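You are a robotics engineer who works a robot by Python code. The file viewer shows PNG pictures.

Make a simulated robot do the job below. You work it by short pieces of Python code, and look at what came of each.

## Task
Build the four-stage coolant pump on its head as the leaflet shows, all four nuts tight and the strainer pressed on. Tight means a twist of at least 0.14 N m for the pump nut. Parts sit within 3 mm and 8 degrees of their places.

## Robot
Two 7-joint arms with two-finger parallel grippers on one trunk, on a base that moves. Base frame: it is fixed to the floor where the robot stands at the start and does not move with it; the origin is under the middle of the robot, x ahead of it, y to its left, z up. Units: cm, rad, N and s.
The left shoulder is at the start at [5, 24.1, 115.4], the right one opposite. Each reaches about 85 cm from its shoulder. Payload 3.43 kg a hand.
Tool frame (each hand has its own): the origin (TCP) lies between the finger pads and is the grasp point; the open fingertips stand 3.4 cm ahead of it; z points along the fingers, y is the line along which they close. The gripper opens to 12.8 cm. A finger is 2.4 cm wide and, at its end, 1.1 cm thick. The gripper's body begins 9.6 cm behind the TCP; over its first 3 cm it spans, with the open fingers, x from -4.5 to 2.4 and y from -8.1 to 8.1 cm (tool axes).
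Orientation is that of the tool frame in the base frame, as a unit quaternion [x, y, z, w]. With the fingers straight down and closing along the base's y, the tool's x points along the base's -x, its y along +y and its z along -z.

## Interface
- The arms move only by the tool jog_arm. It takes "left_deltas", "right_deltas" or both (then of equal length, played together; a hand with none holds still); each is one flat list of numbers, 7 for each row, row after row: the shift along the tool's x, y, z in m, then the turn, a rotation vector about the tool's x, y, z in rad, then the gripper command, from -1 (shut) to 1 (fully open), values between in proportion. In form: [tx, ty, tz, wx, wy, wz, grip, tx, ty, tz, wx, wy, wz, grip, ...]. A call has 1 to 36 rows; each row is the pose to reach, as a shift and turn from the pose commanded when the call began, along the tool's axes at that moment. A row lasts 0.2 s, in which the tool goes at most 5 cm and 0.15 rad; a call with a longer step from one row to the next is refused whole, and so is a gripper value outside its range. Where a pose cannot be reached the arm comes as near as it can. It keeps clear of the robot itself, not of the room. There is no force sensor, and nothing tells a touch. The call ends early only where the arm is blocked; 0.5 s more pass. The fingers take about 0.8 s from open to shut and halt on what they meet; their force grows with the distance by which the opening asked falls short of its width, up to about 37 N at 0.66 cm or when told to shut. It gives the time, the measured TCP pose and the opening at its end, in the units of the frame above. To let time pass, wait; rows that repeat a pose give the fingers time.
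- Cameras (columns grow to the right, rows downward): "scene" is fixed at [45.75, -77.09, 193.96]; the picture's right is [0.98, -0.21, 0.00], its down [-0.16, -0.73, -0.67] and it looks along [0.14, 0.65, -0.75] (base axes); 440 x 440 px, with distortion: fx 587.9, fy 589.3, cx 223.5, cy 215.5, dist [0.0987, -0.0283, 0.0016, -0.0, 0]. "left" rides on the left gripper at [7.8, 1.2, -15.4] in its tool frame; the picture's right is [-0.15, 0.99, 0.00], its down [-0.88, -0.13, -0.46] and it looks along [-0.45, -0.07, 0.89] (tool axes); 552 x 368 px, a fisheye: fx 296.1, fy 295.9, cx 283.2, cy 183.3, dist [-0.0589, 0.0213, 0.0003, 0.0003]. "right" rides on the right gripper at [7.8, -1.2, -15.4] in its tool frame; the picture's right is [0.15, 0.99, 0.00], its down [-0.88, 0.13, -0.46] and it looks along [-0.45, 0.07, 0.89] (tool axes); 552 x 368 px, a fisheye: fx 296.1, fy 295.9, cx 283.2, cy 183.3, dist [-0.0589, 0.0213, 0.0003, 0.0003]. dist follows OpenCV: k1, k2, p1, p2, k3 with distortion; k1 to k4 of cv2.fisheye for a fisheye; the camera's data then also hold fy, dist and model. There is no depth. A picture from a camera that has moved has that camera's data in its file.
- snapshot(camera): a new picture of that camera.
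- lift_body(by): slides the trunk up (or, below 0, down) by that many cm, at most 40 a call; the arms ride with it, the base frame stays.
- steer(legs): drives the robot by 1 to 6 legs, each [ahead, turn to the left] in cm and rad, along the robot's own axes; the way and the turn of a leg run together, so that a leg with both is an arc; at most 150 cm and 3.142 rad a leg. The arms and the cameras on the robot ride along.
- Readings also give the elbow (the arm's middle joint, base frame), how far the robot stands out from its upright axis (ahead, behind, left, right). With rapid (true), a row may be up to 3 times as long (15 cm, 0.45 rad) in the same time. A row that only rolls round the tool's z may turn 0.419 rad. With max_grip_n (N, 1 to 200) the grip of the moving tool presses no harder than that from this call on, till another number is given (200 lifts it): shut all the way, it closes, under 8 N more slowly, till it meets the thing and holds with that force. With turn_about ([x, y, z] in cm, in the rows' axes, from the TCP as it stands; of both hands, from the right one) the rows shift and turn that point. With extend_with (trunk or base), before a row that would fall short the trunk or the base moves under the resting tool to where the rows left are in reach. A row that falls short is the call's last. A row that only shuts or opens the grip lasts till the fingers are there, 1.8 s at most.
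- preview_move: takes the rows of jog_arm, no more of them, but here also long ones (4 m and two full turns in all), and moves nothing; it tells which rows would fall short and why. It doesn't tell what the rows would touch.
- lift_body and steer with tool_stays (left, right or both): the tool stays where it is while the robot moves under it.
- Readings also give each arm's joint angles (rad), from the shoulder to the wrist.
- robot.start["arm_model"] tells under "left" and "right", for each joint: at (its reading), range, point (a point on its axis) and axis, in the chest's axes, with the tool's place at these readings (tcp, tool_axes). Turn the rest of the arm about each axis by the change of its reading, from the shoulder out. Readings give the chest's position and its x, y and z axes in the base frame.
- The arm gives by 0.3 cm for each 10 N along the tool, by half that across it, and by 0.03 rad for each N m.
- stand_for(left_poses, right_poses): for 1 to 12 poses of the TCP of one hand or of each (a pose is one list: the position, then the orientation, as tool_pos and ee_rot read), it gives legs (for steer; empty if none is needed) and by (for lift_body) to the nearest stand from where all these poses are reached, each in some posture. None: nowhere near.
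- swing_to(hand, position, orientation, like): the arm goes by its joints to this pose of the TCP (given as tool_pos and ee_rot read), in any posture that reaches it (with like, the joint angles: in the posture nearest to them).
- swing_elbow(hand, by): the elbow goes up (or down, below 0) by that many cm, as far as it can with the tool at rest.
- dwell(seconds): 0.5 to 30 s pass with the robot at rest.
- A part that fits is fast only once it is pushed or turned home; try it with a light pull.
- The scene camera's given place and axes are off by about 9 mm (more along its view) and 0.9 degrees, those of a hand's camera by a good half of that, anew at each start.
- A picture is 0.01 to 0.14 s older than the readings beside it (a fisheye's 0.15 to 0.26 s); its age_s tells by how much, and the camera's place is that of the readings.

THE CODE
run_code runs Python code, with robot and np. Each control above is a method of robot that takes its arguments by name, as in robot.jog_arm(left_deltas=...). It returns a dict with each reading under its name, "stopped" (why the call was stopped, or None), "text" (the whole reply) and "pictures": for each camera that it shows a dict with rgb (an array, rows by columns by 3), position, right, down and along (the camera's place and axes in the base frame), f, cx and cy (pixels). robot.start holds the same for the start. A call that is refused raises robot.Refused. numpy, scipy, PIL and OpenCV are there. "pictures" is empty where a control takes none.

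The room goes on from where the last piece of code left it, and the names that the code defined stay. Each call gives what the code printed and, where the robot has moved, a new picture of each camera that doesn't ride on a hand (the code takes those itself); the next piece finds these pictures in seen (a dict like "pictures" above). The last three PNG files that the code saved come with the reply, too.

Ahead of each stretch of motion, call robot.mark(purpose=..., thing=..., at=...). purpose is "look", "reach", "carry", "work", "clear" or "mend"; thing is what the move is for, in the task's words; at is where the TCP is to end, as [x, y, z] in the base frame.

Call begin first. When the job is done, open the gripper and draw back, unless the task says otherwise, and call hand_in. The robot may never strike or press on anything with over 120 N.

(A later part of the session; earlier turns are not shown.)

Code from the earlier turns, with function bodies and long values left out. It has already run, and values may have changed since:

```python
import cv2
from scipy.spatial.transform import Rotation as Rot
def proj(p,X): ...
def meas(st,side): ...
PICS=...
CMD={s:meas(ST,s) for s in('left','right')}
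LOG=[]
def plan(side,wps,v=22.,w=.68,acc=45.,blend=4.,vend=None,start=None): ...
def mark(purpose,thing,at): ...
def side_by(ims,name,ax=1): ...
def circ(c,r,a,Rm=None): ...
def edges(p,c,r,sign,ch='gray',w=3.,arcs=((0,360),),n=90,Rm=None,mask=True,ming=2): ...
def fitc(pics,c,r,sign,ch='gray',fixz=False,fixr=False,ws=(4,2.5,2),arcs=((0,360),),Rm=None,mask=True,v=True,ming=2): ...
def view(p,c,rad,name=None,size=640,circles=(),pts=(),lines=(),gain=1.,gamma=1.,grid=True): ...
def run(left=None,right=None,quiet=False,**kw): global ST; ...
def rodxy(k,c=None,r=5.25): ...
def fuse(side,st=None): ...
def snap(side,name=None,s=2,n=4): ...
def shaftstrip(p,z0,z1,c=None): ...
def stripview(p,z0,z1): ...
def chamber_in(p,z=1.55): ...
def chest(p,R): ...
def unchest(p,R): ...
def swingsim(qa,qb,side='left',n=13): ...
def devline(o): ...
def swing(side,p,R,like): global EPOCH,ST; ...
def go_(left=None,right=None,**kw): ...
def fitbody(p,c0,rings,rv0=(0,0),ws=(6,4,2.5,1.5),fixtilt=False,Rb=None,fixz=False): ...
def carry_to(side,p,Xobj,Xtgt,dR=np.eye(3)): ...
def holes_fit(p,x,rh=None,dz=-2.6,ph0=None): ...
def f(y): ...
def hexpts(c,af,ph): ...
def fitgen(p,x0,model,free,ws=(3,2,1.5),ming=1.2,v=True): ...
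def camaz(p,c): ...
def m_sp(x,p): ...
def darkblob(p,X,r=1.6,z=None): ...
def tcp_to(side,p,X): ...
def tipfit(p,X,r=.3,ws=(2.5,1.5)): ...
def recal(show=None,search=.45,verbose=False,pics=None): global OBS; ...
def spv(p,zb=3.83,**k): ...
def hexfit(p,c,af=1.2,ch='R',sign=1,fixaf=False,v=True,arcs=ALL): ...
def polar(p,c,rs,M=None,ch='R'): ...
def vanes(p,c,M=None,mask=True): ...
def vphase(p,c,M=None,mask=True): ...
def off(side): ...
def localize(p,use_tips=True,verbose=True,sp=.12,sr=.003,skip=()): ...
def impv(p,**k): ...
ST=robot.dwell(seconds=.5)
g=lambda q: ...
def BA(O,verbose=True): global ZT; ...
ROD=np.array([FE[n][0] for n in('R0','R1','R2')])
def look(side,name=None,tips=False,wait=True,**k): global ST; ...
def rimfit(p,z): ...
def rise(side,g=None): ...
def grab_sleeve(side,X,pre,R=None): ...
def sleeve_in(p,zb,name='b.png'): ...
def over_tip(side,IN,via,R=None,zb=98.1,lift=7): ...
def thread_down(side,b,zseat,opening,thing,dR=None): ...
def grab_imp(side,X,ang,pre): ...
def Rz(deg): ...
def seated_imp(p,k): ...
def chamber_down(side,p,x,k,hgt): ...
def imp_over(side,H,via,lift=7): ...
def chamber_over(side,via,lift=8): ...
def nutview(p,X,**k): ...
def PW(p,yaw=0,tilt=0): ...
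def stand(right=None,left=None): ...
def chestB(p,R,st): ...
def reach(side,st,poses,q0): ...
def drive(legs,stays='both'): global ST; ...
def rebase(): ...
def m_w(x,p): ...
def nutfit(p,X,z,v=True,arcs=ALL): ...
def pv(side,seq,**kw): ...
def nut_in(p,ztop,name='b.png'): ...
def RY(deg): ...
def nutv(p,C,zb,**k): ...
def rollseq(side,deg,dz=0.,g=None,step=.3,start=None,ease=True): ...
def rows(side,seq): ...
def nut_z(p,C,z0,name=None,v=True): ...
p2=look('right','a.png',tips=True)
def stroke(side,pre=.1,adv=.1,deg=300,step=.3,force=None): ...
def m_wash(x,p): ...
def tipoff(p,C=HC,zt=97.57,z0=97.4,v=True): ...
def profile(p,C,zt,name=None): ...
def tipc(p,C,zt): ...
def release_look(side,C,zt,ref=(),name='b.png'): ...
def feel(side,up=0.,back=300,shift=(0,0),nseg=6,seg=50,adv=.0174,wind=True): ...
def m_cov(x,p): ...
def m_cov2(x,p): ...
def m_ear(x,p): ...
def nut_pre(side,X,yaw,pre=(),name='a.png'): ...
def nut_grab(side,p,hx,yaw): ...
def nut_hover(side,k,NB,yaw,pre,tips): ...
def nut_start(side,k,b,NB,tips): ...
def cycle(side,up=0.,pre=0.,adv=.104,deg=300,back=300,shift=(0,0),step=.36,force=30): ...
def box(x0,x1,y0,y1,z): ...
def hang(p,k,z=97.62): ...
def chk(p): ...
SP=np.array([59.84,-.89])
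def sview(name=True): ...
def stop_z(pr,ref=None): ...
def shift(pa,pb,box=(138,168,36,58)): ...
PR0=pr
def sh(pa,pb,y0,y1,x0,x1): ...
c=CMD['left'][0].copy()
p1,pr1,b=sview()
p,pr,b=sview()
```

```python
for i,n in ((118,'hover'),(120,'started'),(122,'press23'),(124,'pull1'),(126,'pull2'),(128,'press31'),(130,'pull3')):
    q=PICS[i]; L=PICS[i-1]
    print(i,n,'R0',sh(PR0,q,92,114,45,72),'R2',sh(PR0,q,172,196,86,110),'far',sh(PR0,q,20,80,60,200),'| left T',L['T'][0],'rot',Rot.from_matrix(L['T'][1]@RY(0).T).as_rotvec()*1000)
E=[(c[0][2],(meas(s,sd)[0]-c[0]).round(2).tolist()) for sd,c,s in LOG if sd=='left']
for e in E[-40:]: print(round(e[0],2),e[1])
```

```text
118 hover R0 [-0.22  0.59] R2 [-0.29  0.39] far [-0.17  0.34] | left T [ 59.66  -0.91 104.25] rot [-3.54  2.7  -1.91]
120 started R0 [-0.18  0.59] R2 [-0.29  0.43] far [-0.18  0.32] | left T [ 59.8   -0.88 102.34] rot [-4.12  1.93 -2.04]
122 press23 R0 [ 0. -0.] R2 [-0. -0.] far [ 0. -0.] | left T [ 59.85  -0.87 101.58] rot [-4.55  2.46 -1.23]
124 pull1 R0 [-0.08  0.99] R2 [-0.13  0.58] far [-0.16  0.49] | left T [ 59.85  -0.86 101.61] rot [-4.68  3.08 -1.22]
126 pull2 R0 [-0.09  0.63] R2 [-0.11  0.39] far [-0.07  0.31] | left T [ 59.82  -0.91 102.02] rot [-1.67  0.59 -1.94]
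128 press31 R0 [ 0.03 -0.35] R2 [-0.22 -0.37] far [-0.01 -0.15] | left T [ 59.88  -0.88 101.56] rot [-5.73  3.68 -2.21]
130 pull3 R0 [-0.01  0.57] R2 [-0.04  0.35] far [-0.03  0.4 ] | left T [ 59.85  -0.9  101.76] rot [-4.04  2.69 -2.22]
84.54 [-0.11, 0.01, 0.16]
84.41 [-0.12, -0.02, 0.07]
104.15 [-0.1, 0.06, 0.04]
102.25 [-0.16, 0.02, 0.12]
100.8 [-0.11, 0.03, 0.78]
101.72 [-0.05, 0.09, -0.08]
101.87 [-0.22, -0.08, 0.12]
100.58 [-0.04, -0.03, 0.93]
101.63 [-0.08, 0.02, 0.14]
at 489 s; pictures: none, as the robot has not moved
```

```python
c=CMD['left'][0].copy(); mark('mend','the strainer',(*SP,101.6))
s0=plan('left',[((c[0],c[1],103.35),None,None,3.)])
s1=plan('left',[((c[0],c[1],102.2),None,None,2.)],start=s0[-1])
go_(left=s0+s1); print('z err',meas(ST,'left')[0]-CMD['left'][0]); assert abs(meas(ST,'left')[0][2]-102.2)<.28
run(plan('left',[((c[0],c[1],100.65),None,None,1.5)]),None)
p1,pr1,b=sview(); print('vs first press',[sh(PICS[121],p1,*bx) for bx in ((128,152,196,220),(110,134,320,344))],'far',sh(PR0,pr1,20,80,60,200))
```

```text
left: at [ 59.83  -0.89 102.22] err [-0.13  0.02  0.02] rot [-3.16  3.27 -2.37] mrad open 4.88 q [ 1.88  0.31 -1.7   1.68  1.86 -1.51  1.33] chest z 118.15
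z err [-0.13  0.02  0.02]
left: at [ 59.96  -0.93 101.6 ] err [-0.   -0.02  0.95] rot [-5.2   1.05 -0.78] mrad open 4.88 q [ 1.86  0.32 -1.7   1.68  1.84 -1.5   1.33] chest z 118.28
loc 131 [-0.09  0.06 -0.06  0.45 -0.07 -0.57] n 10 {'R1': [-0.2, -0.1], 'R2': [0.2, -0.0]}
circle [59.875, -0.888, 99.545, 2.432] n [90] med 0.21
in tool [-0.01 -0.    2.02] bottom [59.89 -0.87 97.01] meas [ 59.96  -0.94 101.63] cmd [ 59.96  -0.91 100.65] open 4.88
circle [59.851, -0.88, 99.599, 2.429] n [90, 47] med 0.28
vs first press [array([-0.03, -0.01], dtype=float32), array([0.09, 0.06], dtype=float32)] far [ 0.08 -0.09]
at 493 s; pictures: scene, a.png, b.png
```

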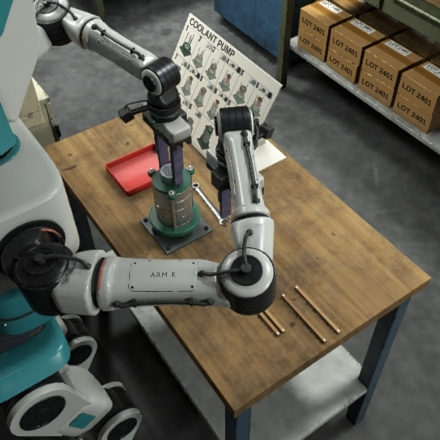

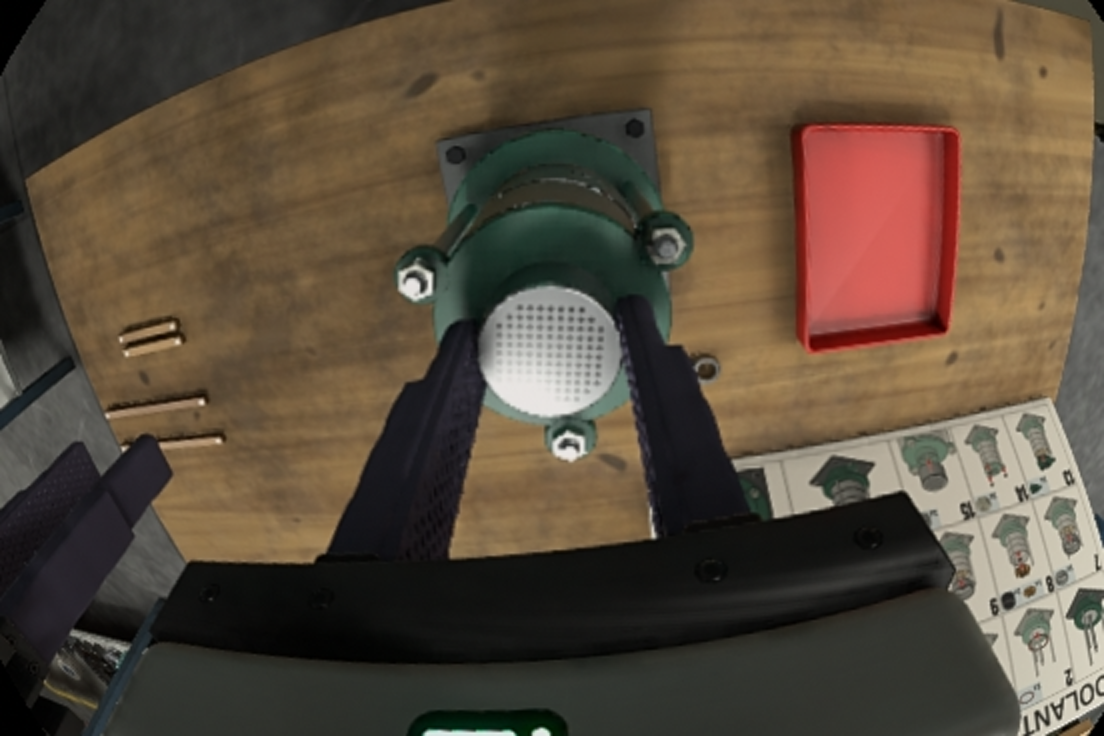

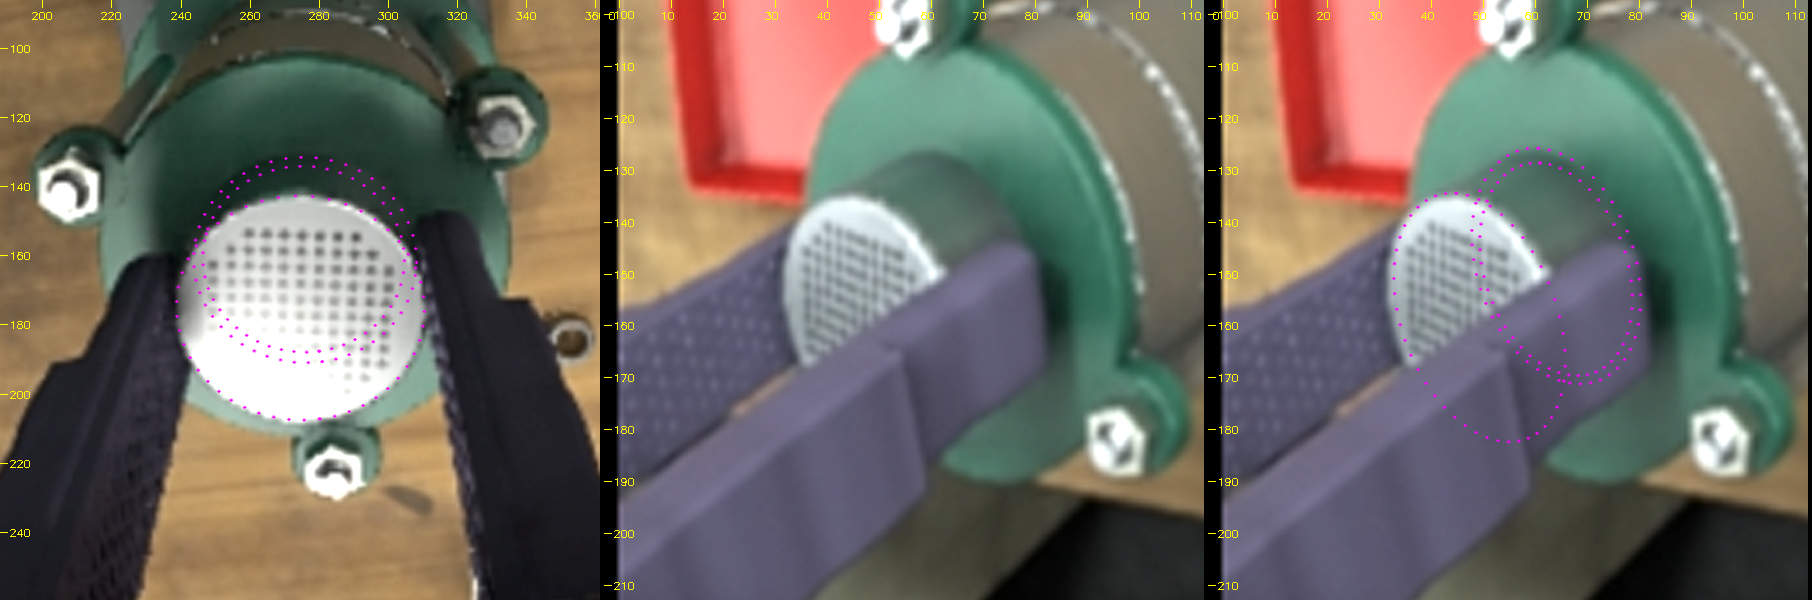

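```python
c=CMD['left'][0].copy()
run(plan('left',[((c[0],c[1],101.4),None,None,2.),((c[0],c[1],101.63),None,None,.8)],blend=.05),None)
p,pr,b=sview(); print('under light pull',[sh(p1,p,*bx) for bx in ((128,152,196,220),(110,134,320,344))])
print('right: strainer',sh(PR0,pr,130,152,28,58),'R0 nut',sh(PR0,pr,92,114,45,72),'R2 nut',sh(PR0,pr,172,196,86,110),'far',sh(PR0,pr,20,80,60,200))
```

```text
left: at [ 59.92  -0.9  101.58] err [-0.04  0.01 -0.05] rot [-3.91  1.42 -2.29] mrad open 4.88 q [ 1.88  0.31 -1.72  1.68  1.86 -1.49  1.33] chest z 118.17
loc 133 [-0.03  0.03 -0.15 -0.4  -1.1   0.48] n 10 {'R1': [-0.4, -0.2], 'R2': [0.3, 0.1]}
circle [59.862, -0.877, 99.582, 2.431] n [90] med 0.22
in tool [-0.01 -0.    2.02] bottom [59.87 -0.86 97.05] meas [ 59.9   -0.9  101.55] cmd [ 59.96  -0.91 101.63] open 4.88
circle [59.832, -0.86, 99.662, 2.427] n [90, 46] med 0.25
under light pull [array([ 0.02, -0.05], dtype=float32), array([-0.11, -0.1 ], dtype=float32)]
right: strainer [0.2  0.82] R0 nut [-0.02  0.83] R2 nut [-0.06  0.47] far [-0.09  0.43]
at 494 s; pictures: scene, a.png, b.png
```

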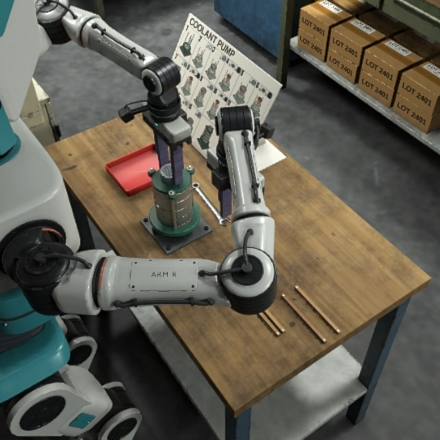

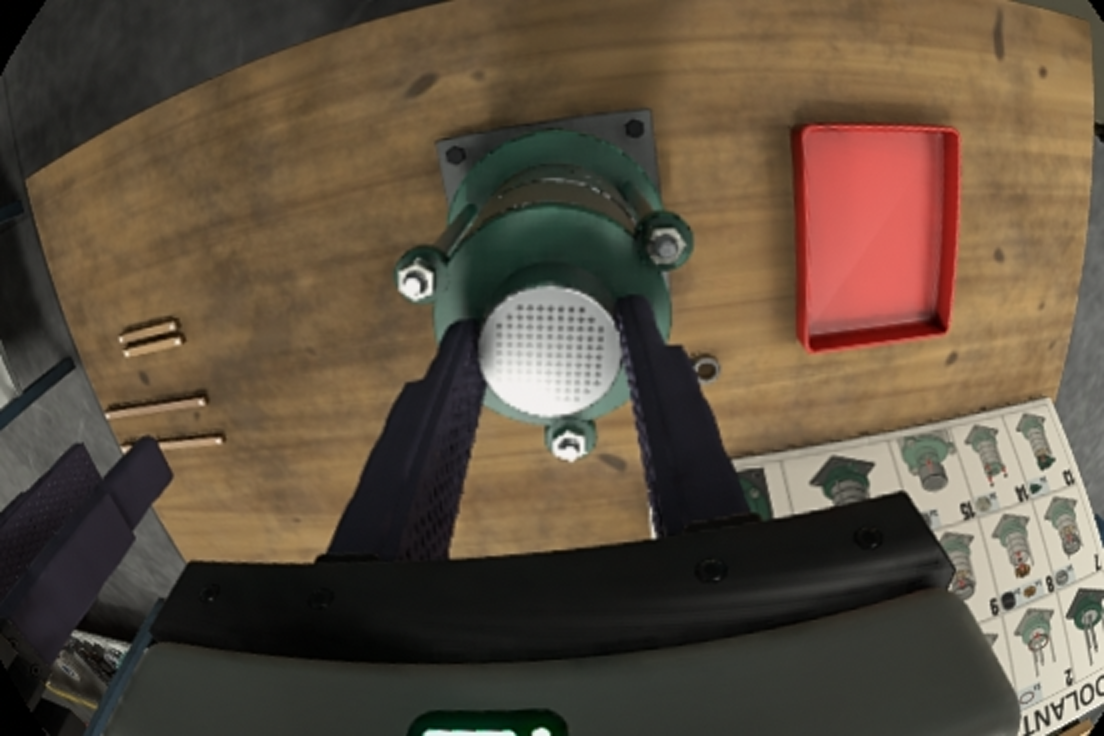

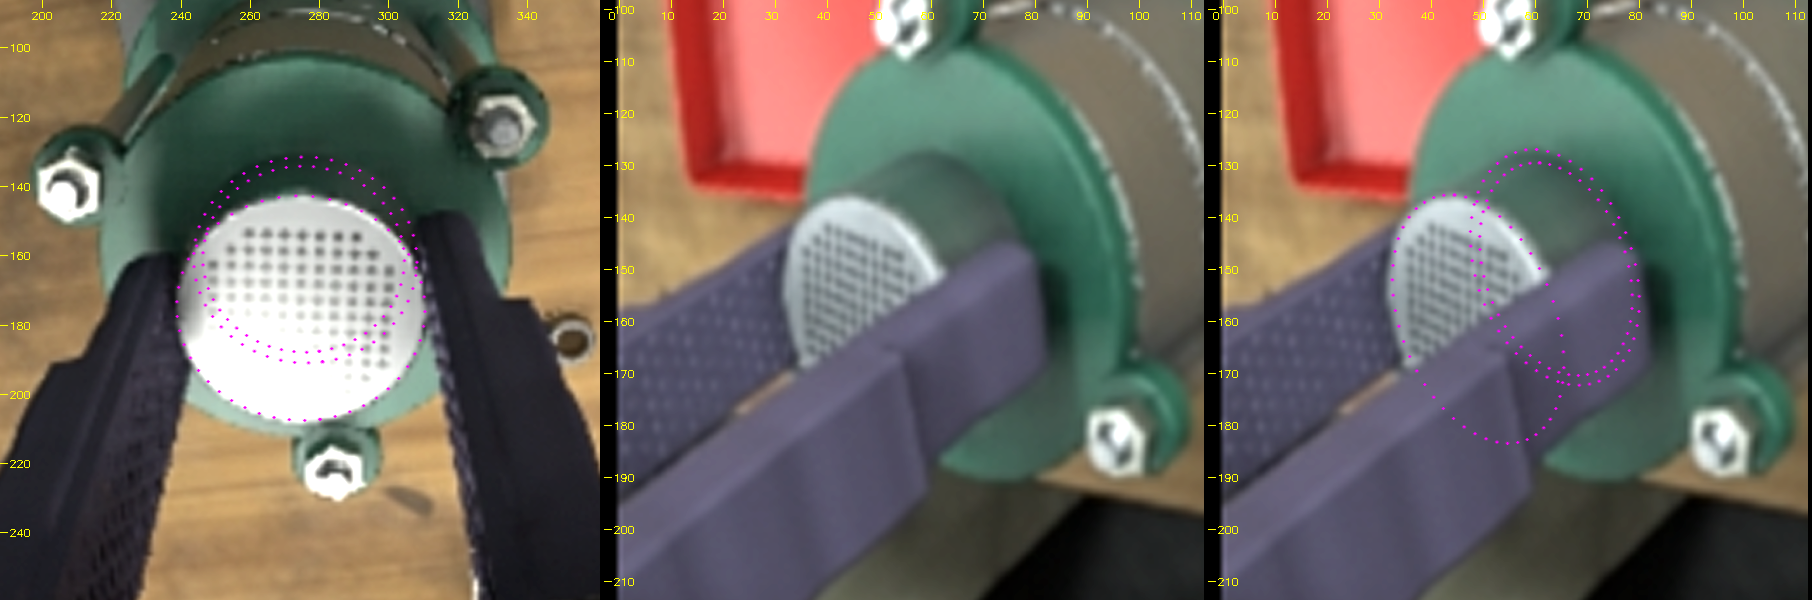

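```python
c=CMD['left'][0].copy(); R=CMD['left'][1]; n=np.array([c[0],c[1],101.42])
mark('clear','the strainer',(53,20,107))
s0=[(n,R,0.),(n,R,6.4)]
go_(left=s0+plan('left',[((c[0],c[1],104.5),None,6.4,12),((c[0]-.5,c[1]+1.5,107.),None,None),((53,20,107),None,8.)],blend=2,start=s0[-1]))
p=look('left','a.png',tips=False); pr=look('right',wait=False,tips=False)
s2=fitc([p,pr],[59.84,-.87,99.6],2.435,-1,'blue',mask=False,ws=(3,2))
print('right: strainer',sh(PR0,pr,130,152,28,58),'R0 nut',sh(PR0,pr,92,114,45,72),'R2 nut',sh(PR0,pr,172,196,86,110))
side_by([view(p,[*SP,94.],12,size=640,gain=1.4),view(pr,[*SP,94.],12,size=640,gain=1.3)],'b.png')
ps=snap('scene'); view(ps,[*SP,90.],16,'c.png',size=700,gain=1.3);
```

```text
left: at [ 52.98  19.87 107.14] err [-0.02 -0.13  0.14] rot [-0.68 -0.97 -4.44] mrad open 7.97 q [ 2.02  1.03 -1.64  2.13  1.93 -1.71  1.11] chest z 118.32
loc 135 [ 0.   -0.03 -0.   -0.49 -0.27 -0.36] n 3 {}
loc 136 [-0.08  0.01 -0.03 -1.22  1.98 -1.2 ] n 6 {}
circle [59.86, -0.905, 99.779, 2.423] n [90, 90] med 0.24
right: strainer [-0.34  0.88] R0 nut [-0.16  0.56] R2 nut [-0.27  0.43]
at 498 s; pictures: scene, a.png, b.png, c.png
```

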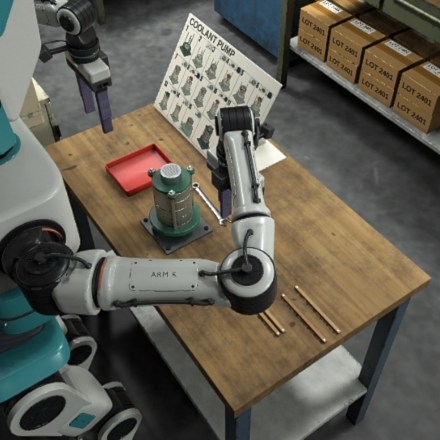

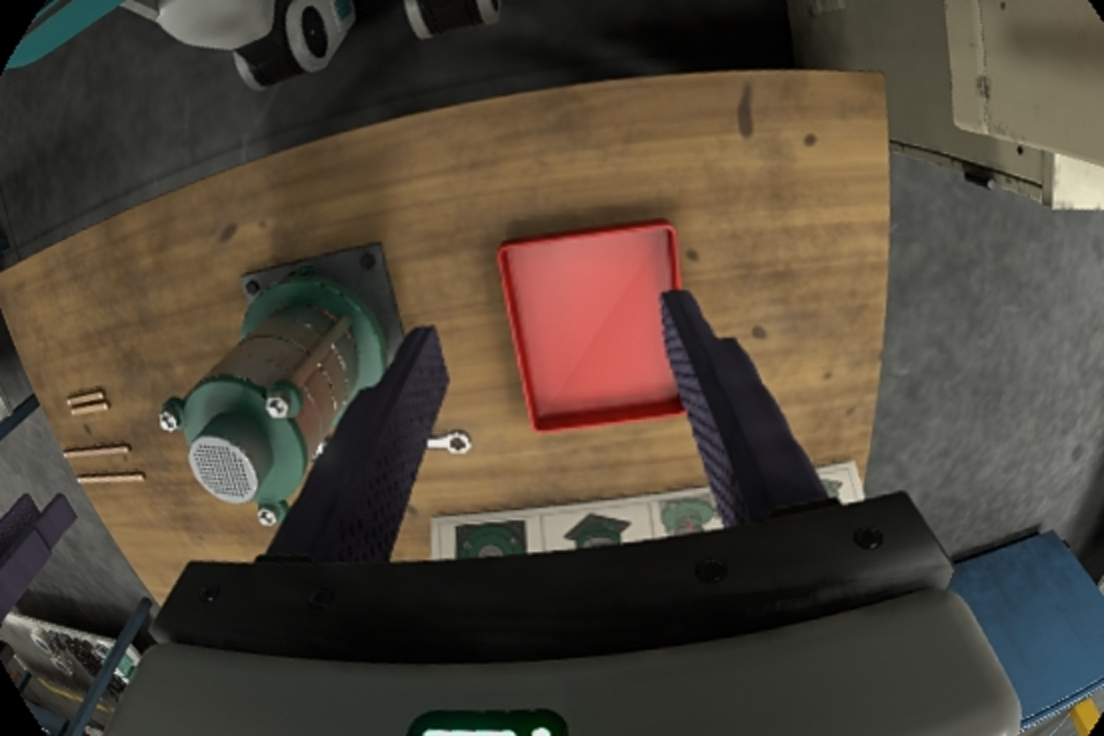

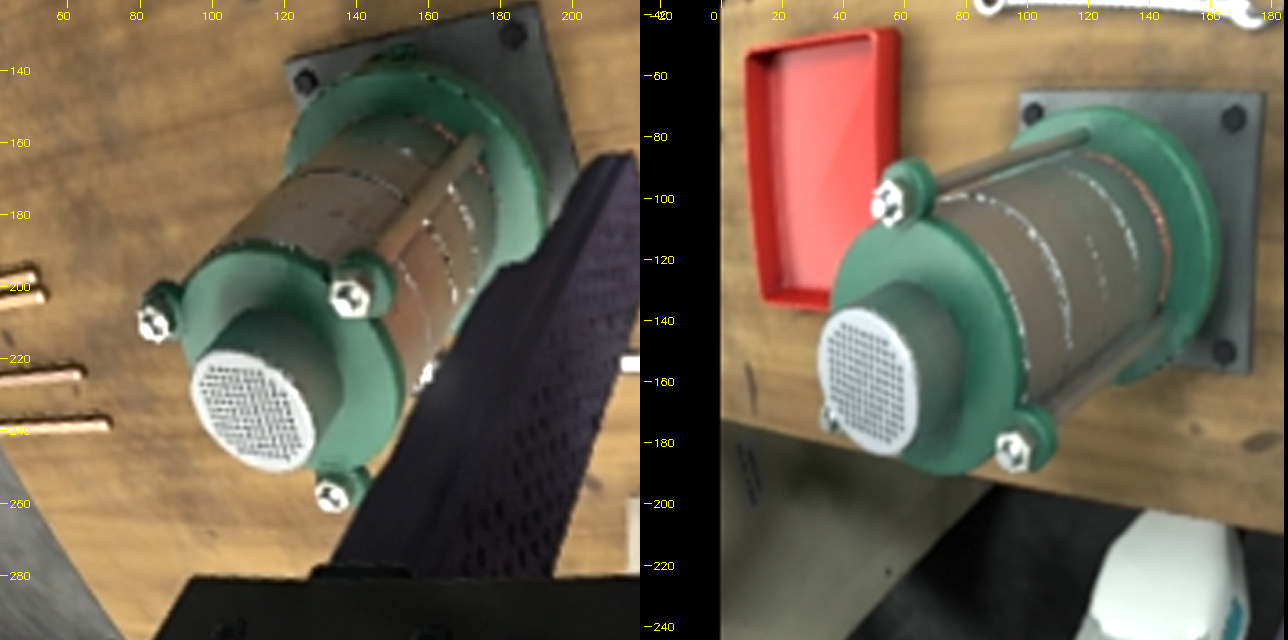

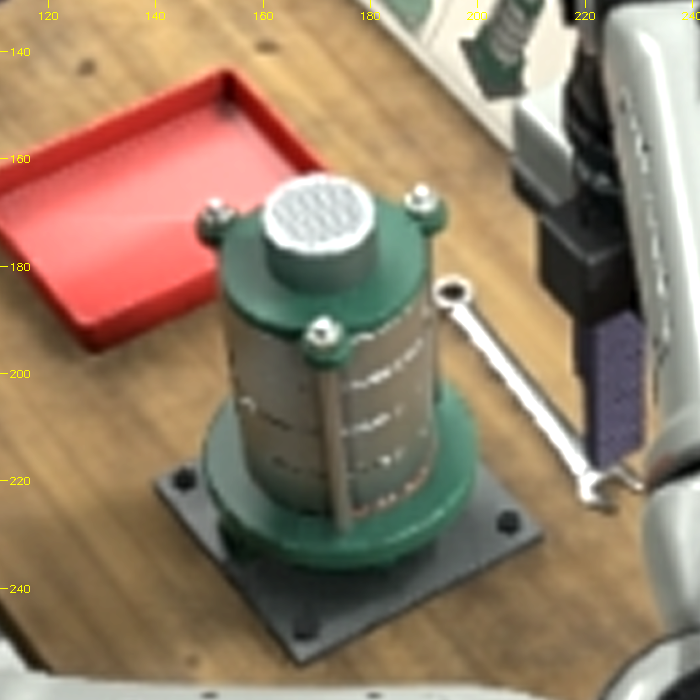

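```python
for q,n in ((PICS[132],'pressed'),(PICS[134],'held'),(pr,'released')):
    print(n,'mesh',sh(PR0,q,142,160,36,52),'R0',sh(PR0,q,92,114,45,72),'R2',sh(PR0,q,172,196,86,110))
p2=localize(p,use_tips=True,sp=.06,sr=.002); pr2=localize(pr,use_tips=('R0','R2'),sp=.06,sr=.002)
s2=fitc([p2,pr2],[59.84,-.87,99.6],2.435,-1,'blue',mask=False,ws=(3,2))
side_by([view(q,[*SP,98.],6,size=600,circles=[s2,[s2[0],s2[1],97.05,2.435]]+[[*r,.3] for r in ROD],gain=1.4) for q in (p2,pr2)],'a.png')
side_by([cv2.resize(robot.start['pictures']['scene']['rgb'],None,fx=1.7,fy=1.7),cv2.resize(ps['rgb'],None,fx=1.7,fy=1.7)],'b.png')
print(ST['left_opening'],ST['right_opening'])
```

```text
Traceback (most recent call last):
  File "code158", line 2, in <module>
    print(n,'mesh',sh(PR0,q,142,160,36,52),'R0',sh(PR0,q,92,114,45,72),'R2',sh(PR0,q,172,196,86,110))
                   ~~^^^^^^^^^^^^^^^^^^^^^
  File "code151", line 3, in sh
    W=np.eye(2,3,dtype=np.float32); cv2.findTransformECC(A[y0:y1,x0:x1].copy(),B[y0:y1,x0:x1].copy(),W,cv2.MOTION_TRANSLATION,(3,100,1e-6),None,3); return W[:,2]
                                    ~~~~~~~~~~~~~~~~~~~~^^^^^^^^^^^^^^^^^^^^^^^^^^^^^^^^^^^^^^^^^^^^^^^^^^^^^^^^^^^^^^^^^^^^^^^^^^^^^^^^^^^^^^^^^^
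cv2.error: OpenCV(4.12.0) /io/opencv/modules/video/src/ecc.cpp:574: error: (-7:Iterations do not converge) NaN encountered. in function 'findTransformECC'
at 498 s; pictures: none, as the robot has not moved
```

```python
p2=localize(p,use_tips=True,sp=.06,sr=.002); pr2=localize(pr,use_tips=('R0','R2'),sp=.06,sr=.002)
s2=fitc([p2,pr2],[59.84,-.87,99.6],2.435,-1,'blue',mask=False,ws=(3,2))
for i,n in ((122,'pressed'),(124,'held'),(130,'lifted 1.4mm'),(132,'pressed'),(134,'held'),(136,'released')):
    q=PICS[i]; d=(sh(PR0,q,92,114,45,72)+sh(PR0,q,172,196,86,110))/2
    e=edges(dict(PR0,rgb=q['rgb']),np.array([59.85,-.87,99.6]),2.435,-1,'blue',3,((-75,-10),),mask=False,ming=8)
    u0=proj(PR0,circ(np.array([59.85,-.87,99.6]),2.435,e[:,0],None)); u1=proj(PR0,circ(np.array([59.85,-.87,100.6]),2.435,e[:,0],None))
    a=((u1-u0)*e[:,3:]).sum(1); r_=((e[:,1:3]-d-u0)*e[:,3:]).sum(1); print(n,len(e),'dz %.3f'%(a@r_/(a@a)))
side_by([view(q,[*SP,98.],6,size=600,circles=[s2,[s2[0],s2[1],97.05,2.435]]+[[*r,.3] for r in ROD],gain=1.4) for q in (p2,pr2)],'a.png')
side_by([cv2.resize(robot.start['pictures']['scene']['rgb'],None,fx=1.7,fy=1.7),cv2.resize(ps['rgb'],None,fx=1.7,fy=1.7)],'b.png')
print(ST['left_opening'],ST['right_opening'])
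```

```text
loc 135 [-0.    0.03 -0.14 -0.31 -0.73 -0.14] n 6 {'b2': [-1.1, 0.4], 'R0': [0.2, -0.0], 'R1': [0.1, -0.3], 'R2': [0.0, -0.1]}
loc 136 [-0.07 -0.03 -0.07 -0.84  2.25 -1.36] n 8 {'R0': [-0.1, -0.2], 'R2': [0.5, 0.1]}
circle [59.829, -0.839, 99.659, 2.429] n [90, 89] med 0.2
pressed 14 dz -0.051
held 15 dz -0.056
lifted 1.4mm 15 dz 0.102
pressed 14 dz -0.058
held 15 dz -0.055
released 17 dz -0.033
7.97 5.03
at 498 s; pictures: a.png, b.png
```

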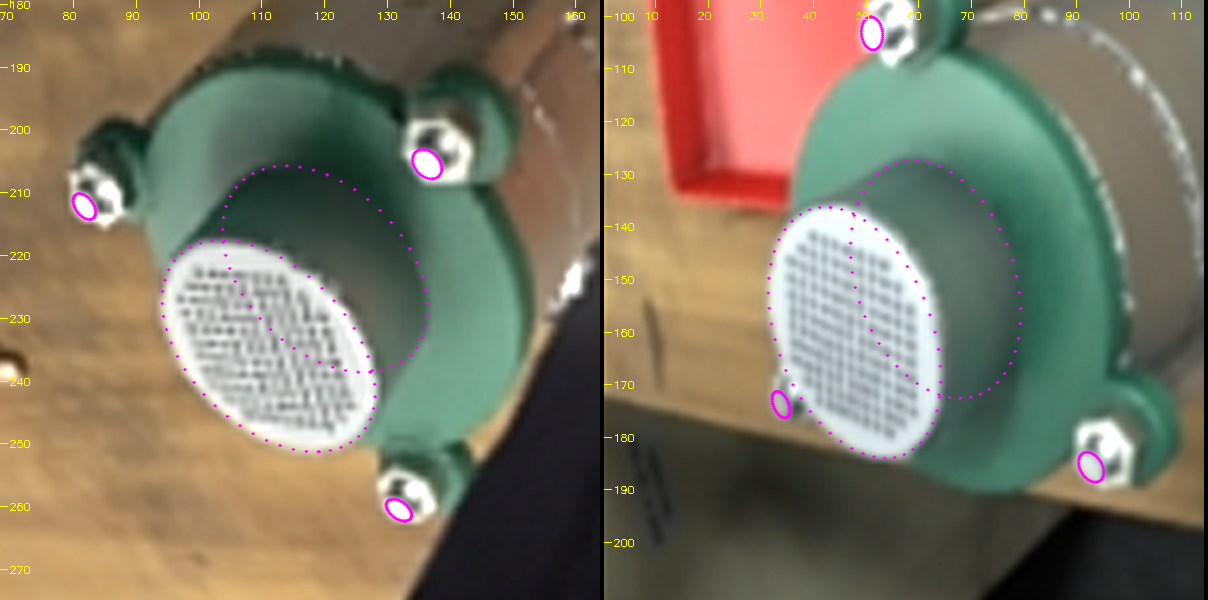

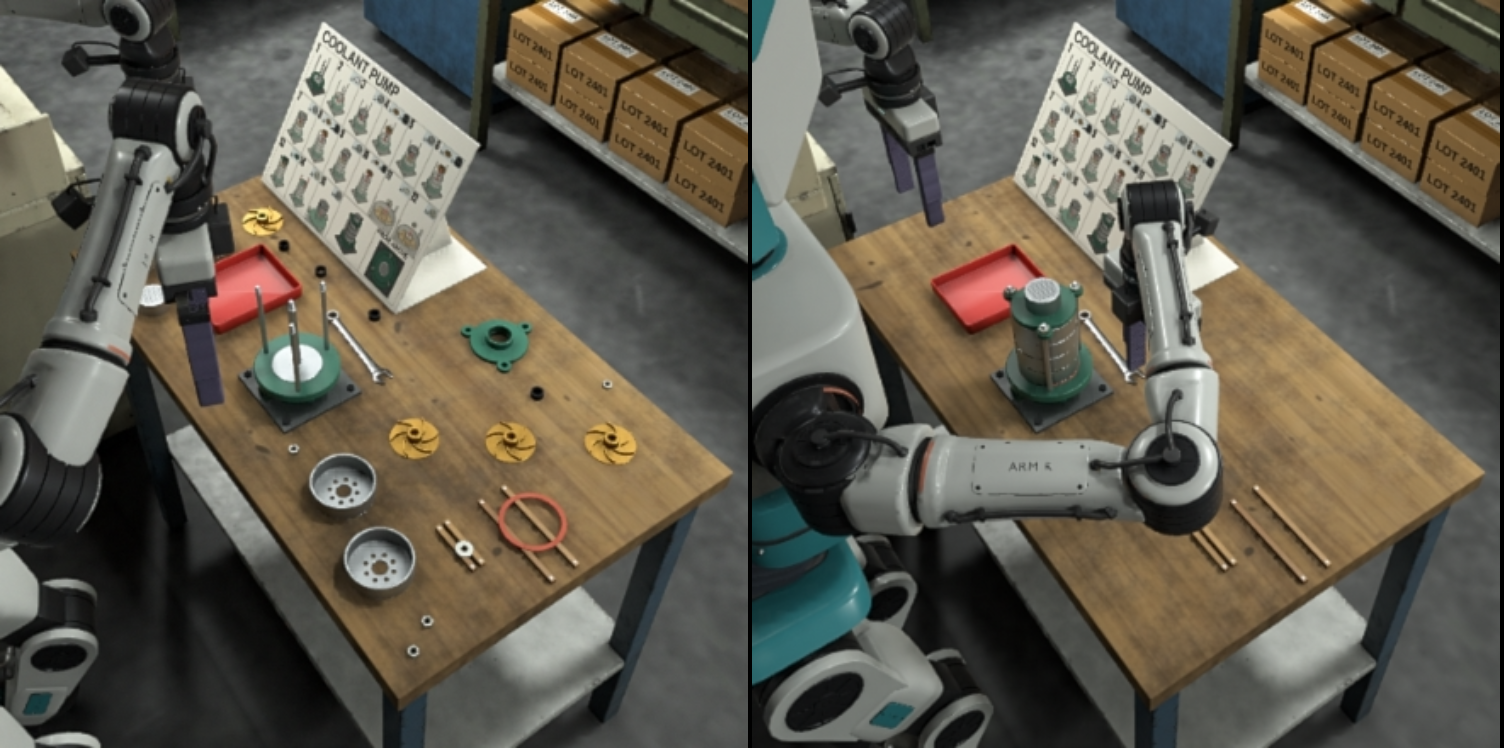

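Request:
hand_in()

```text
Handed in.
```

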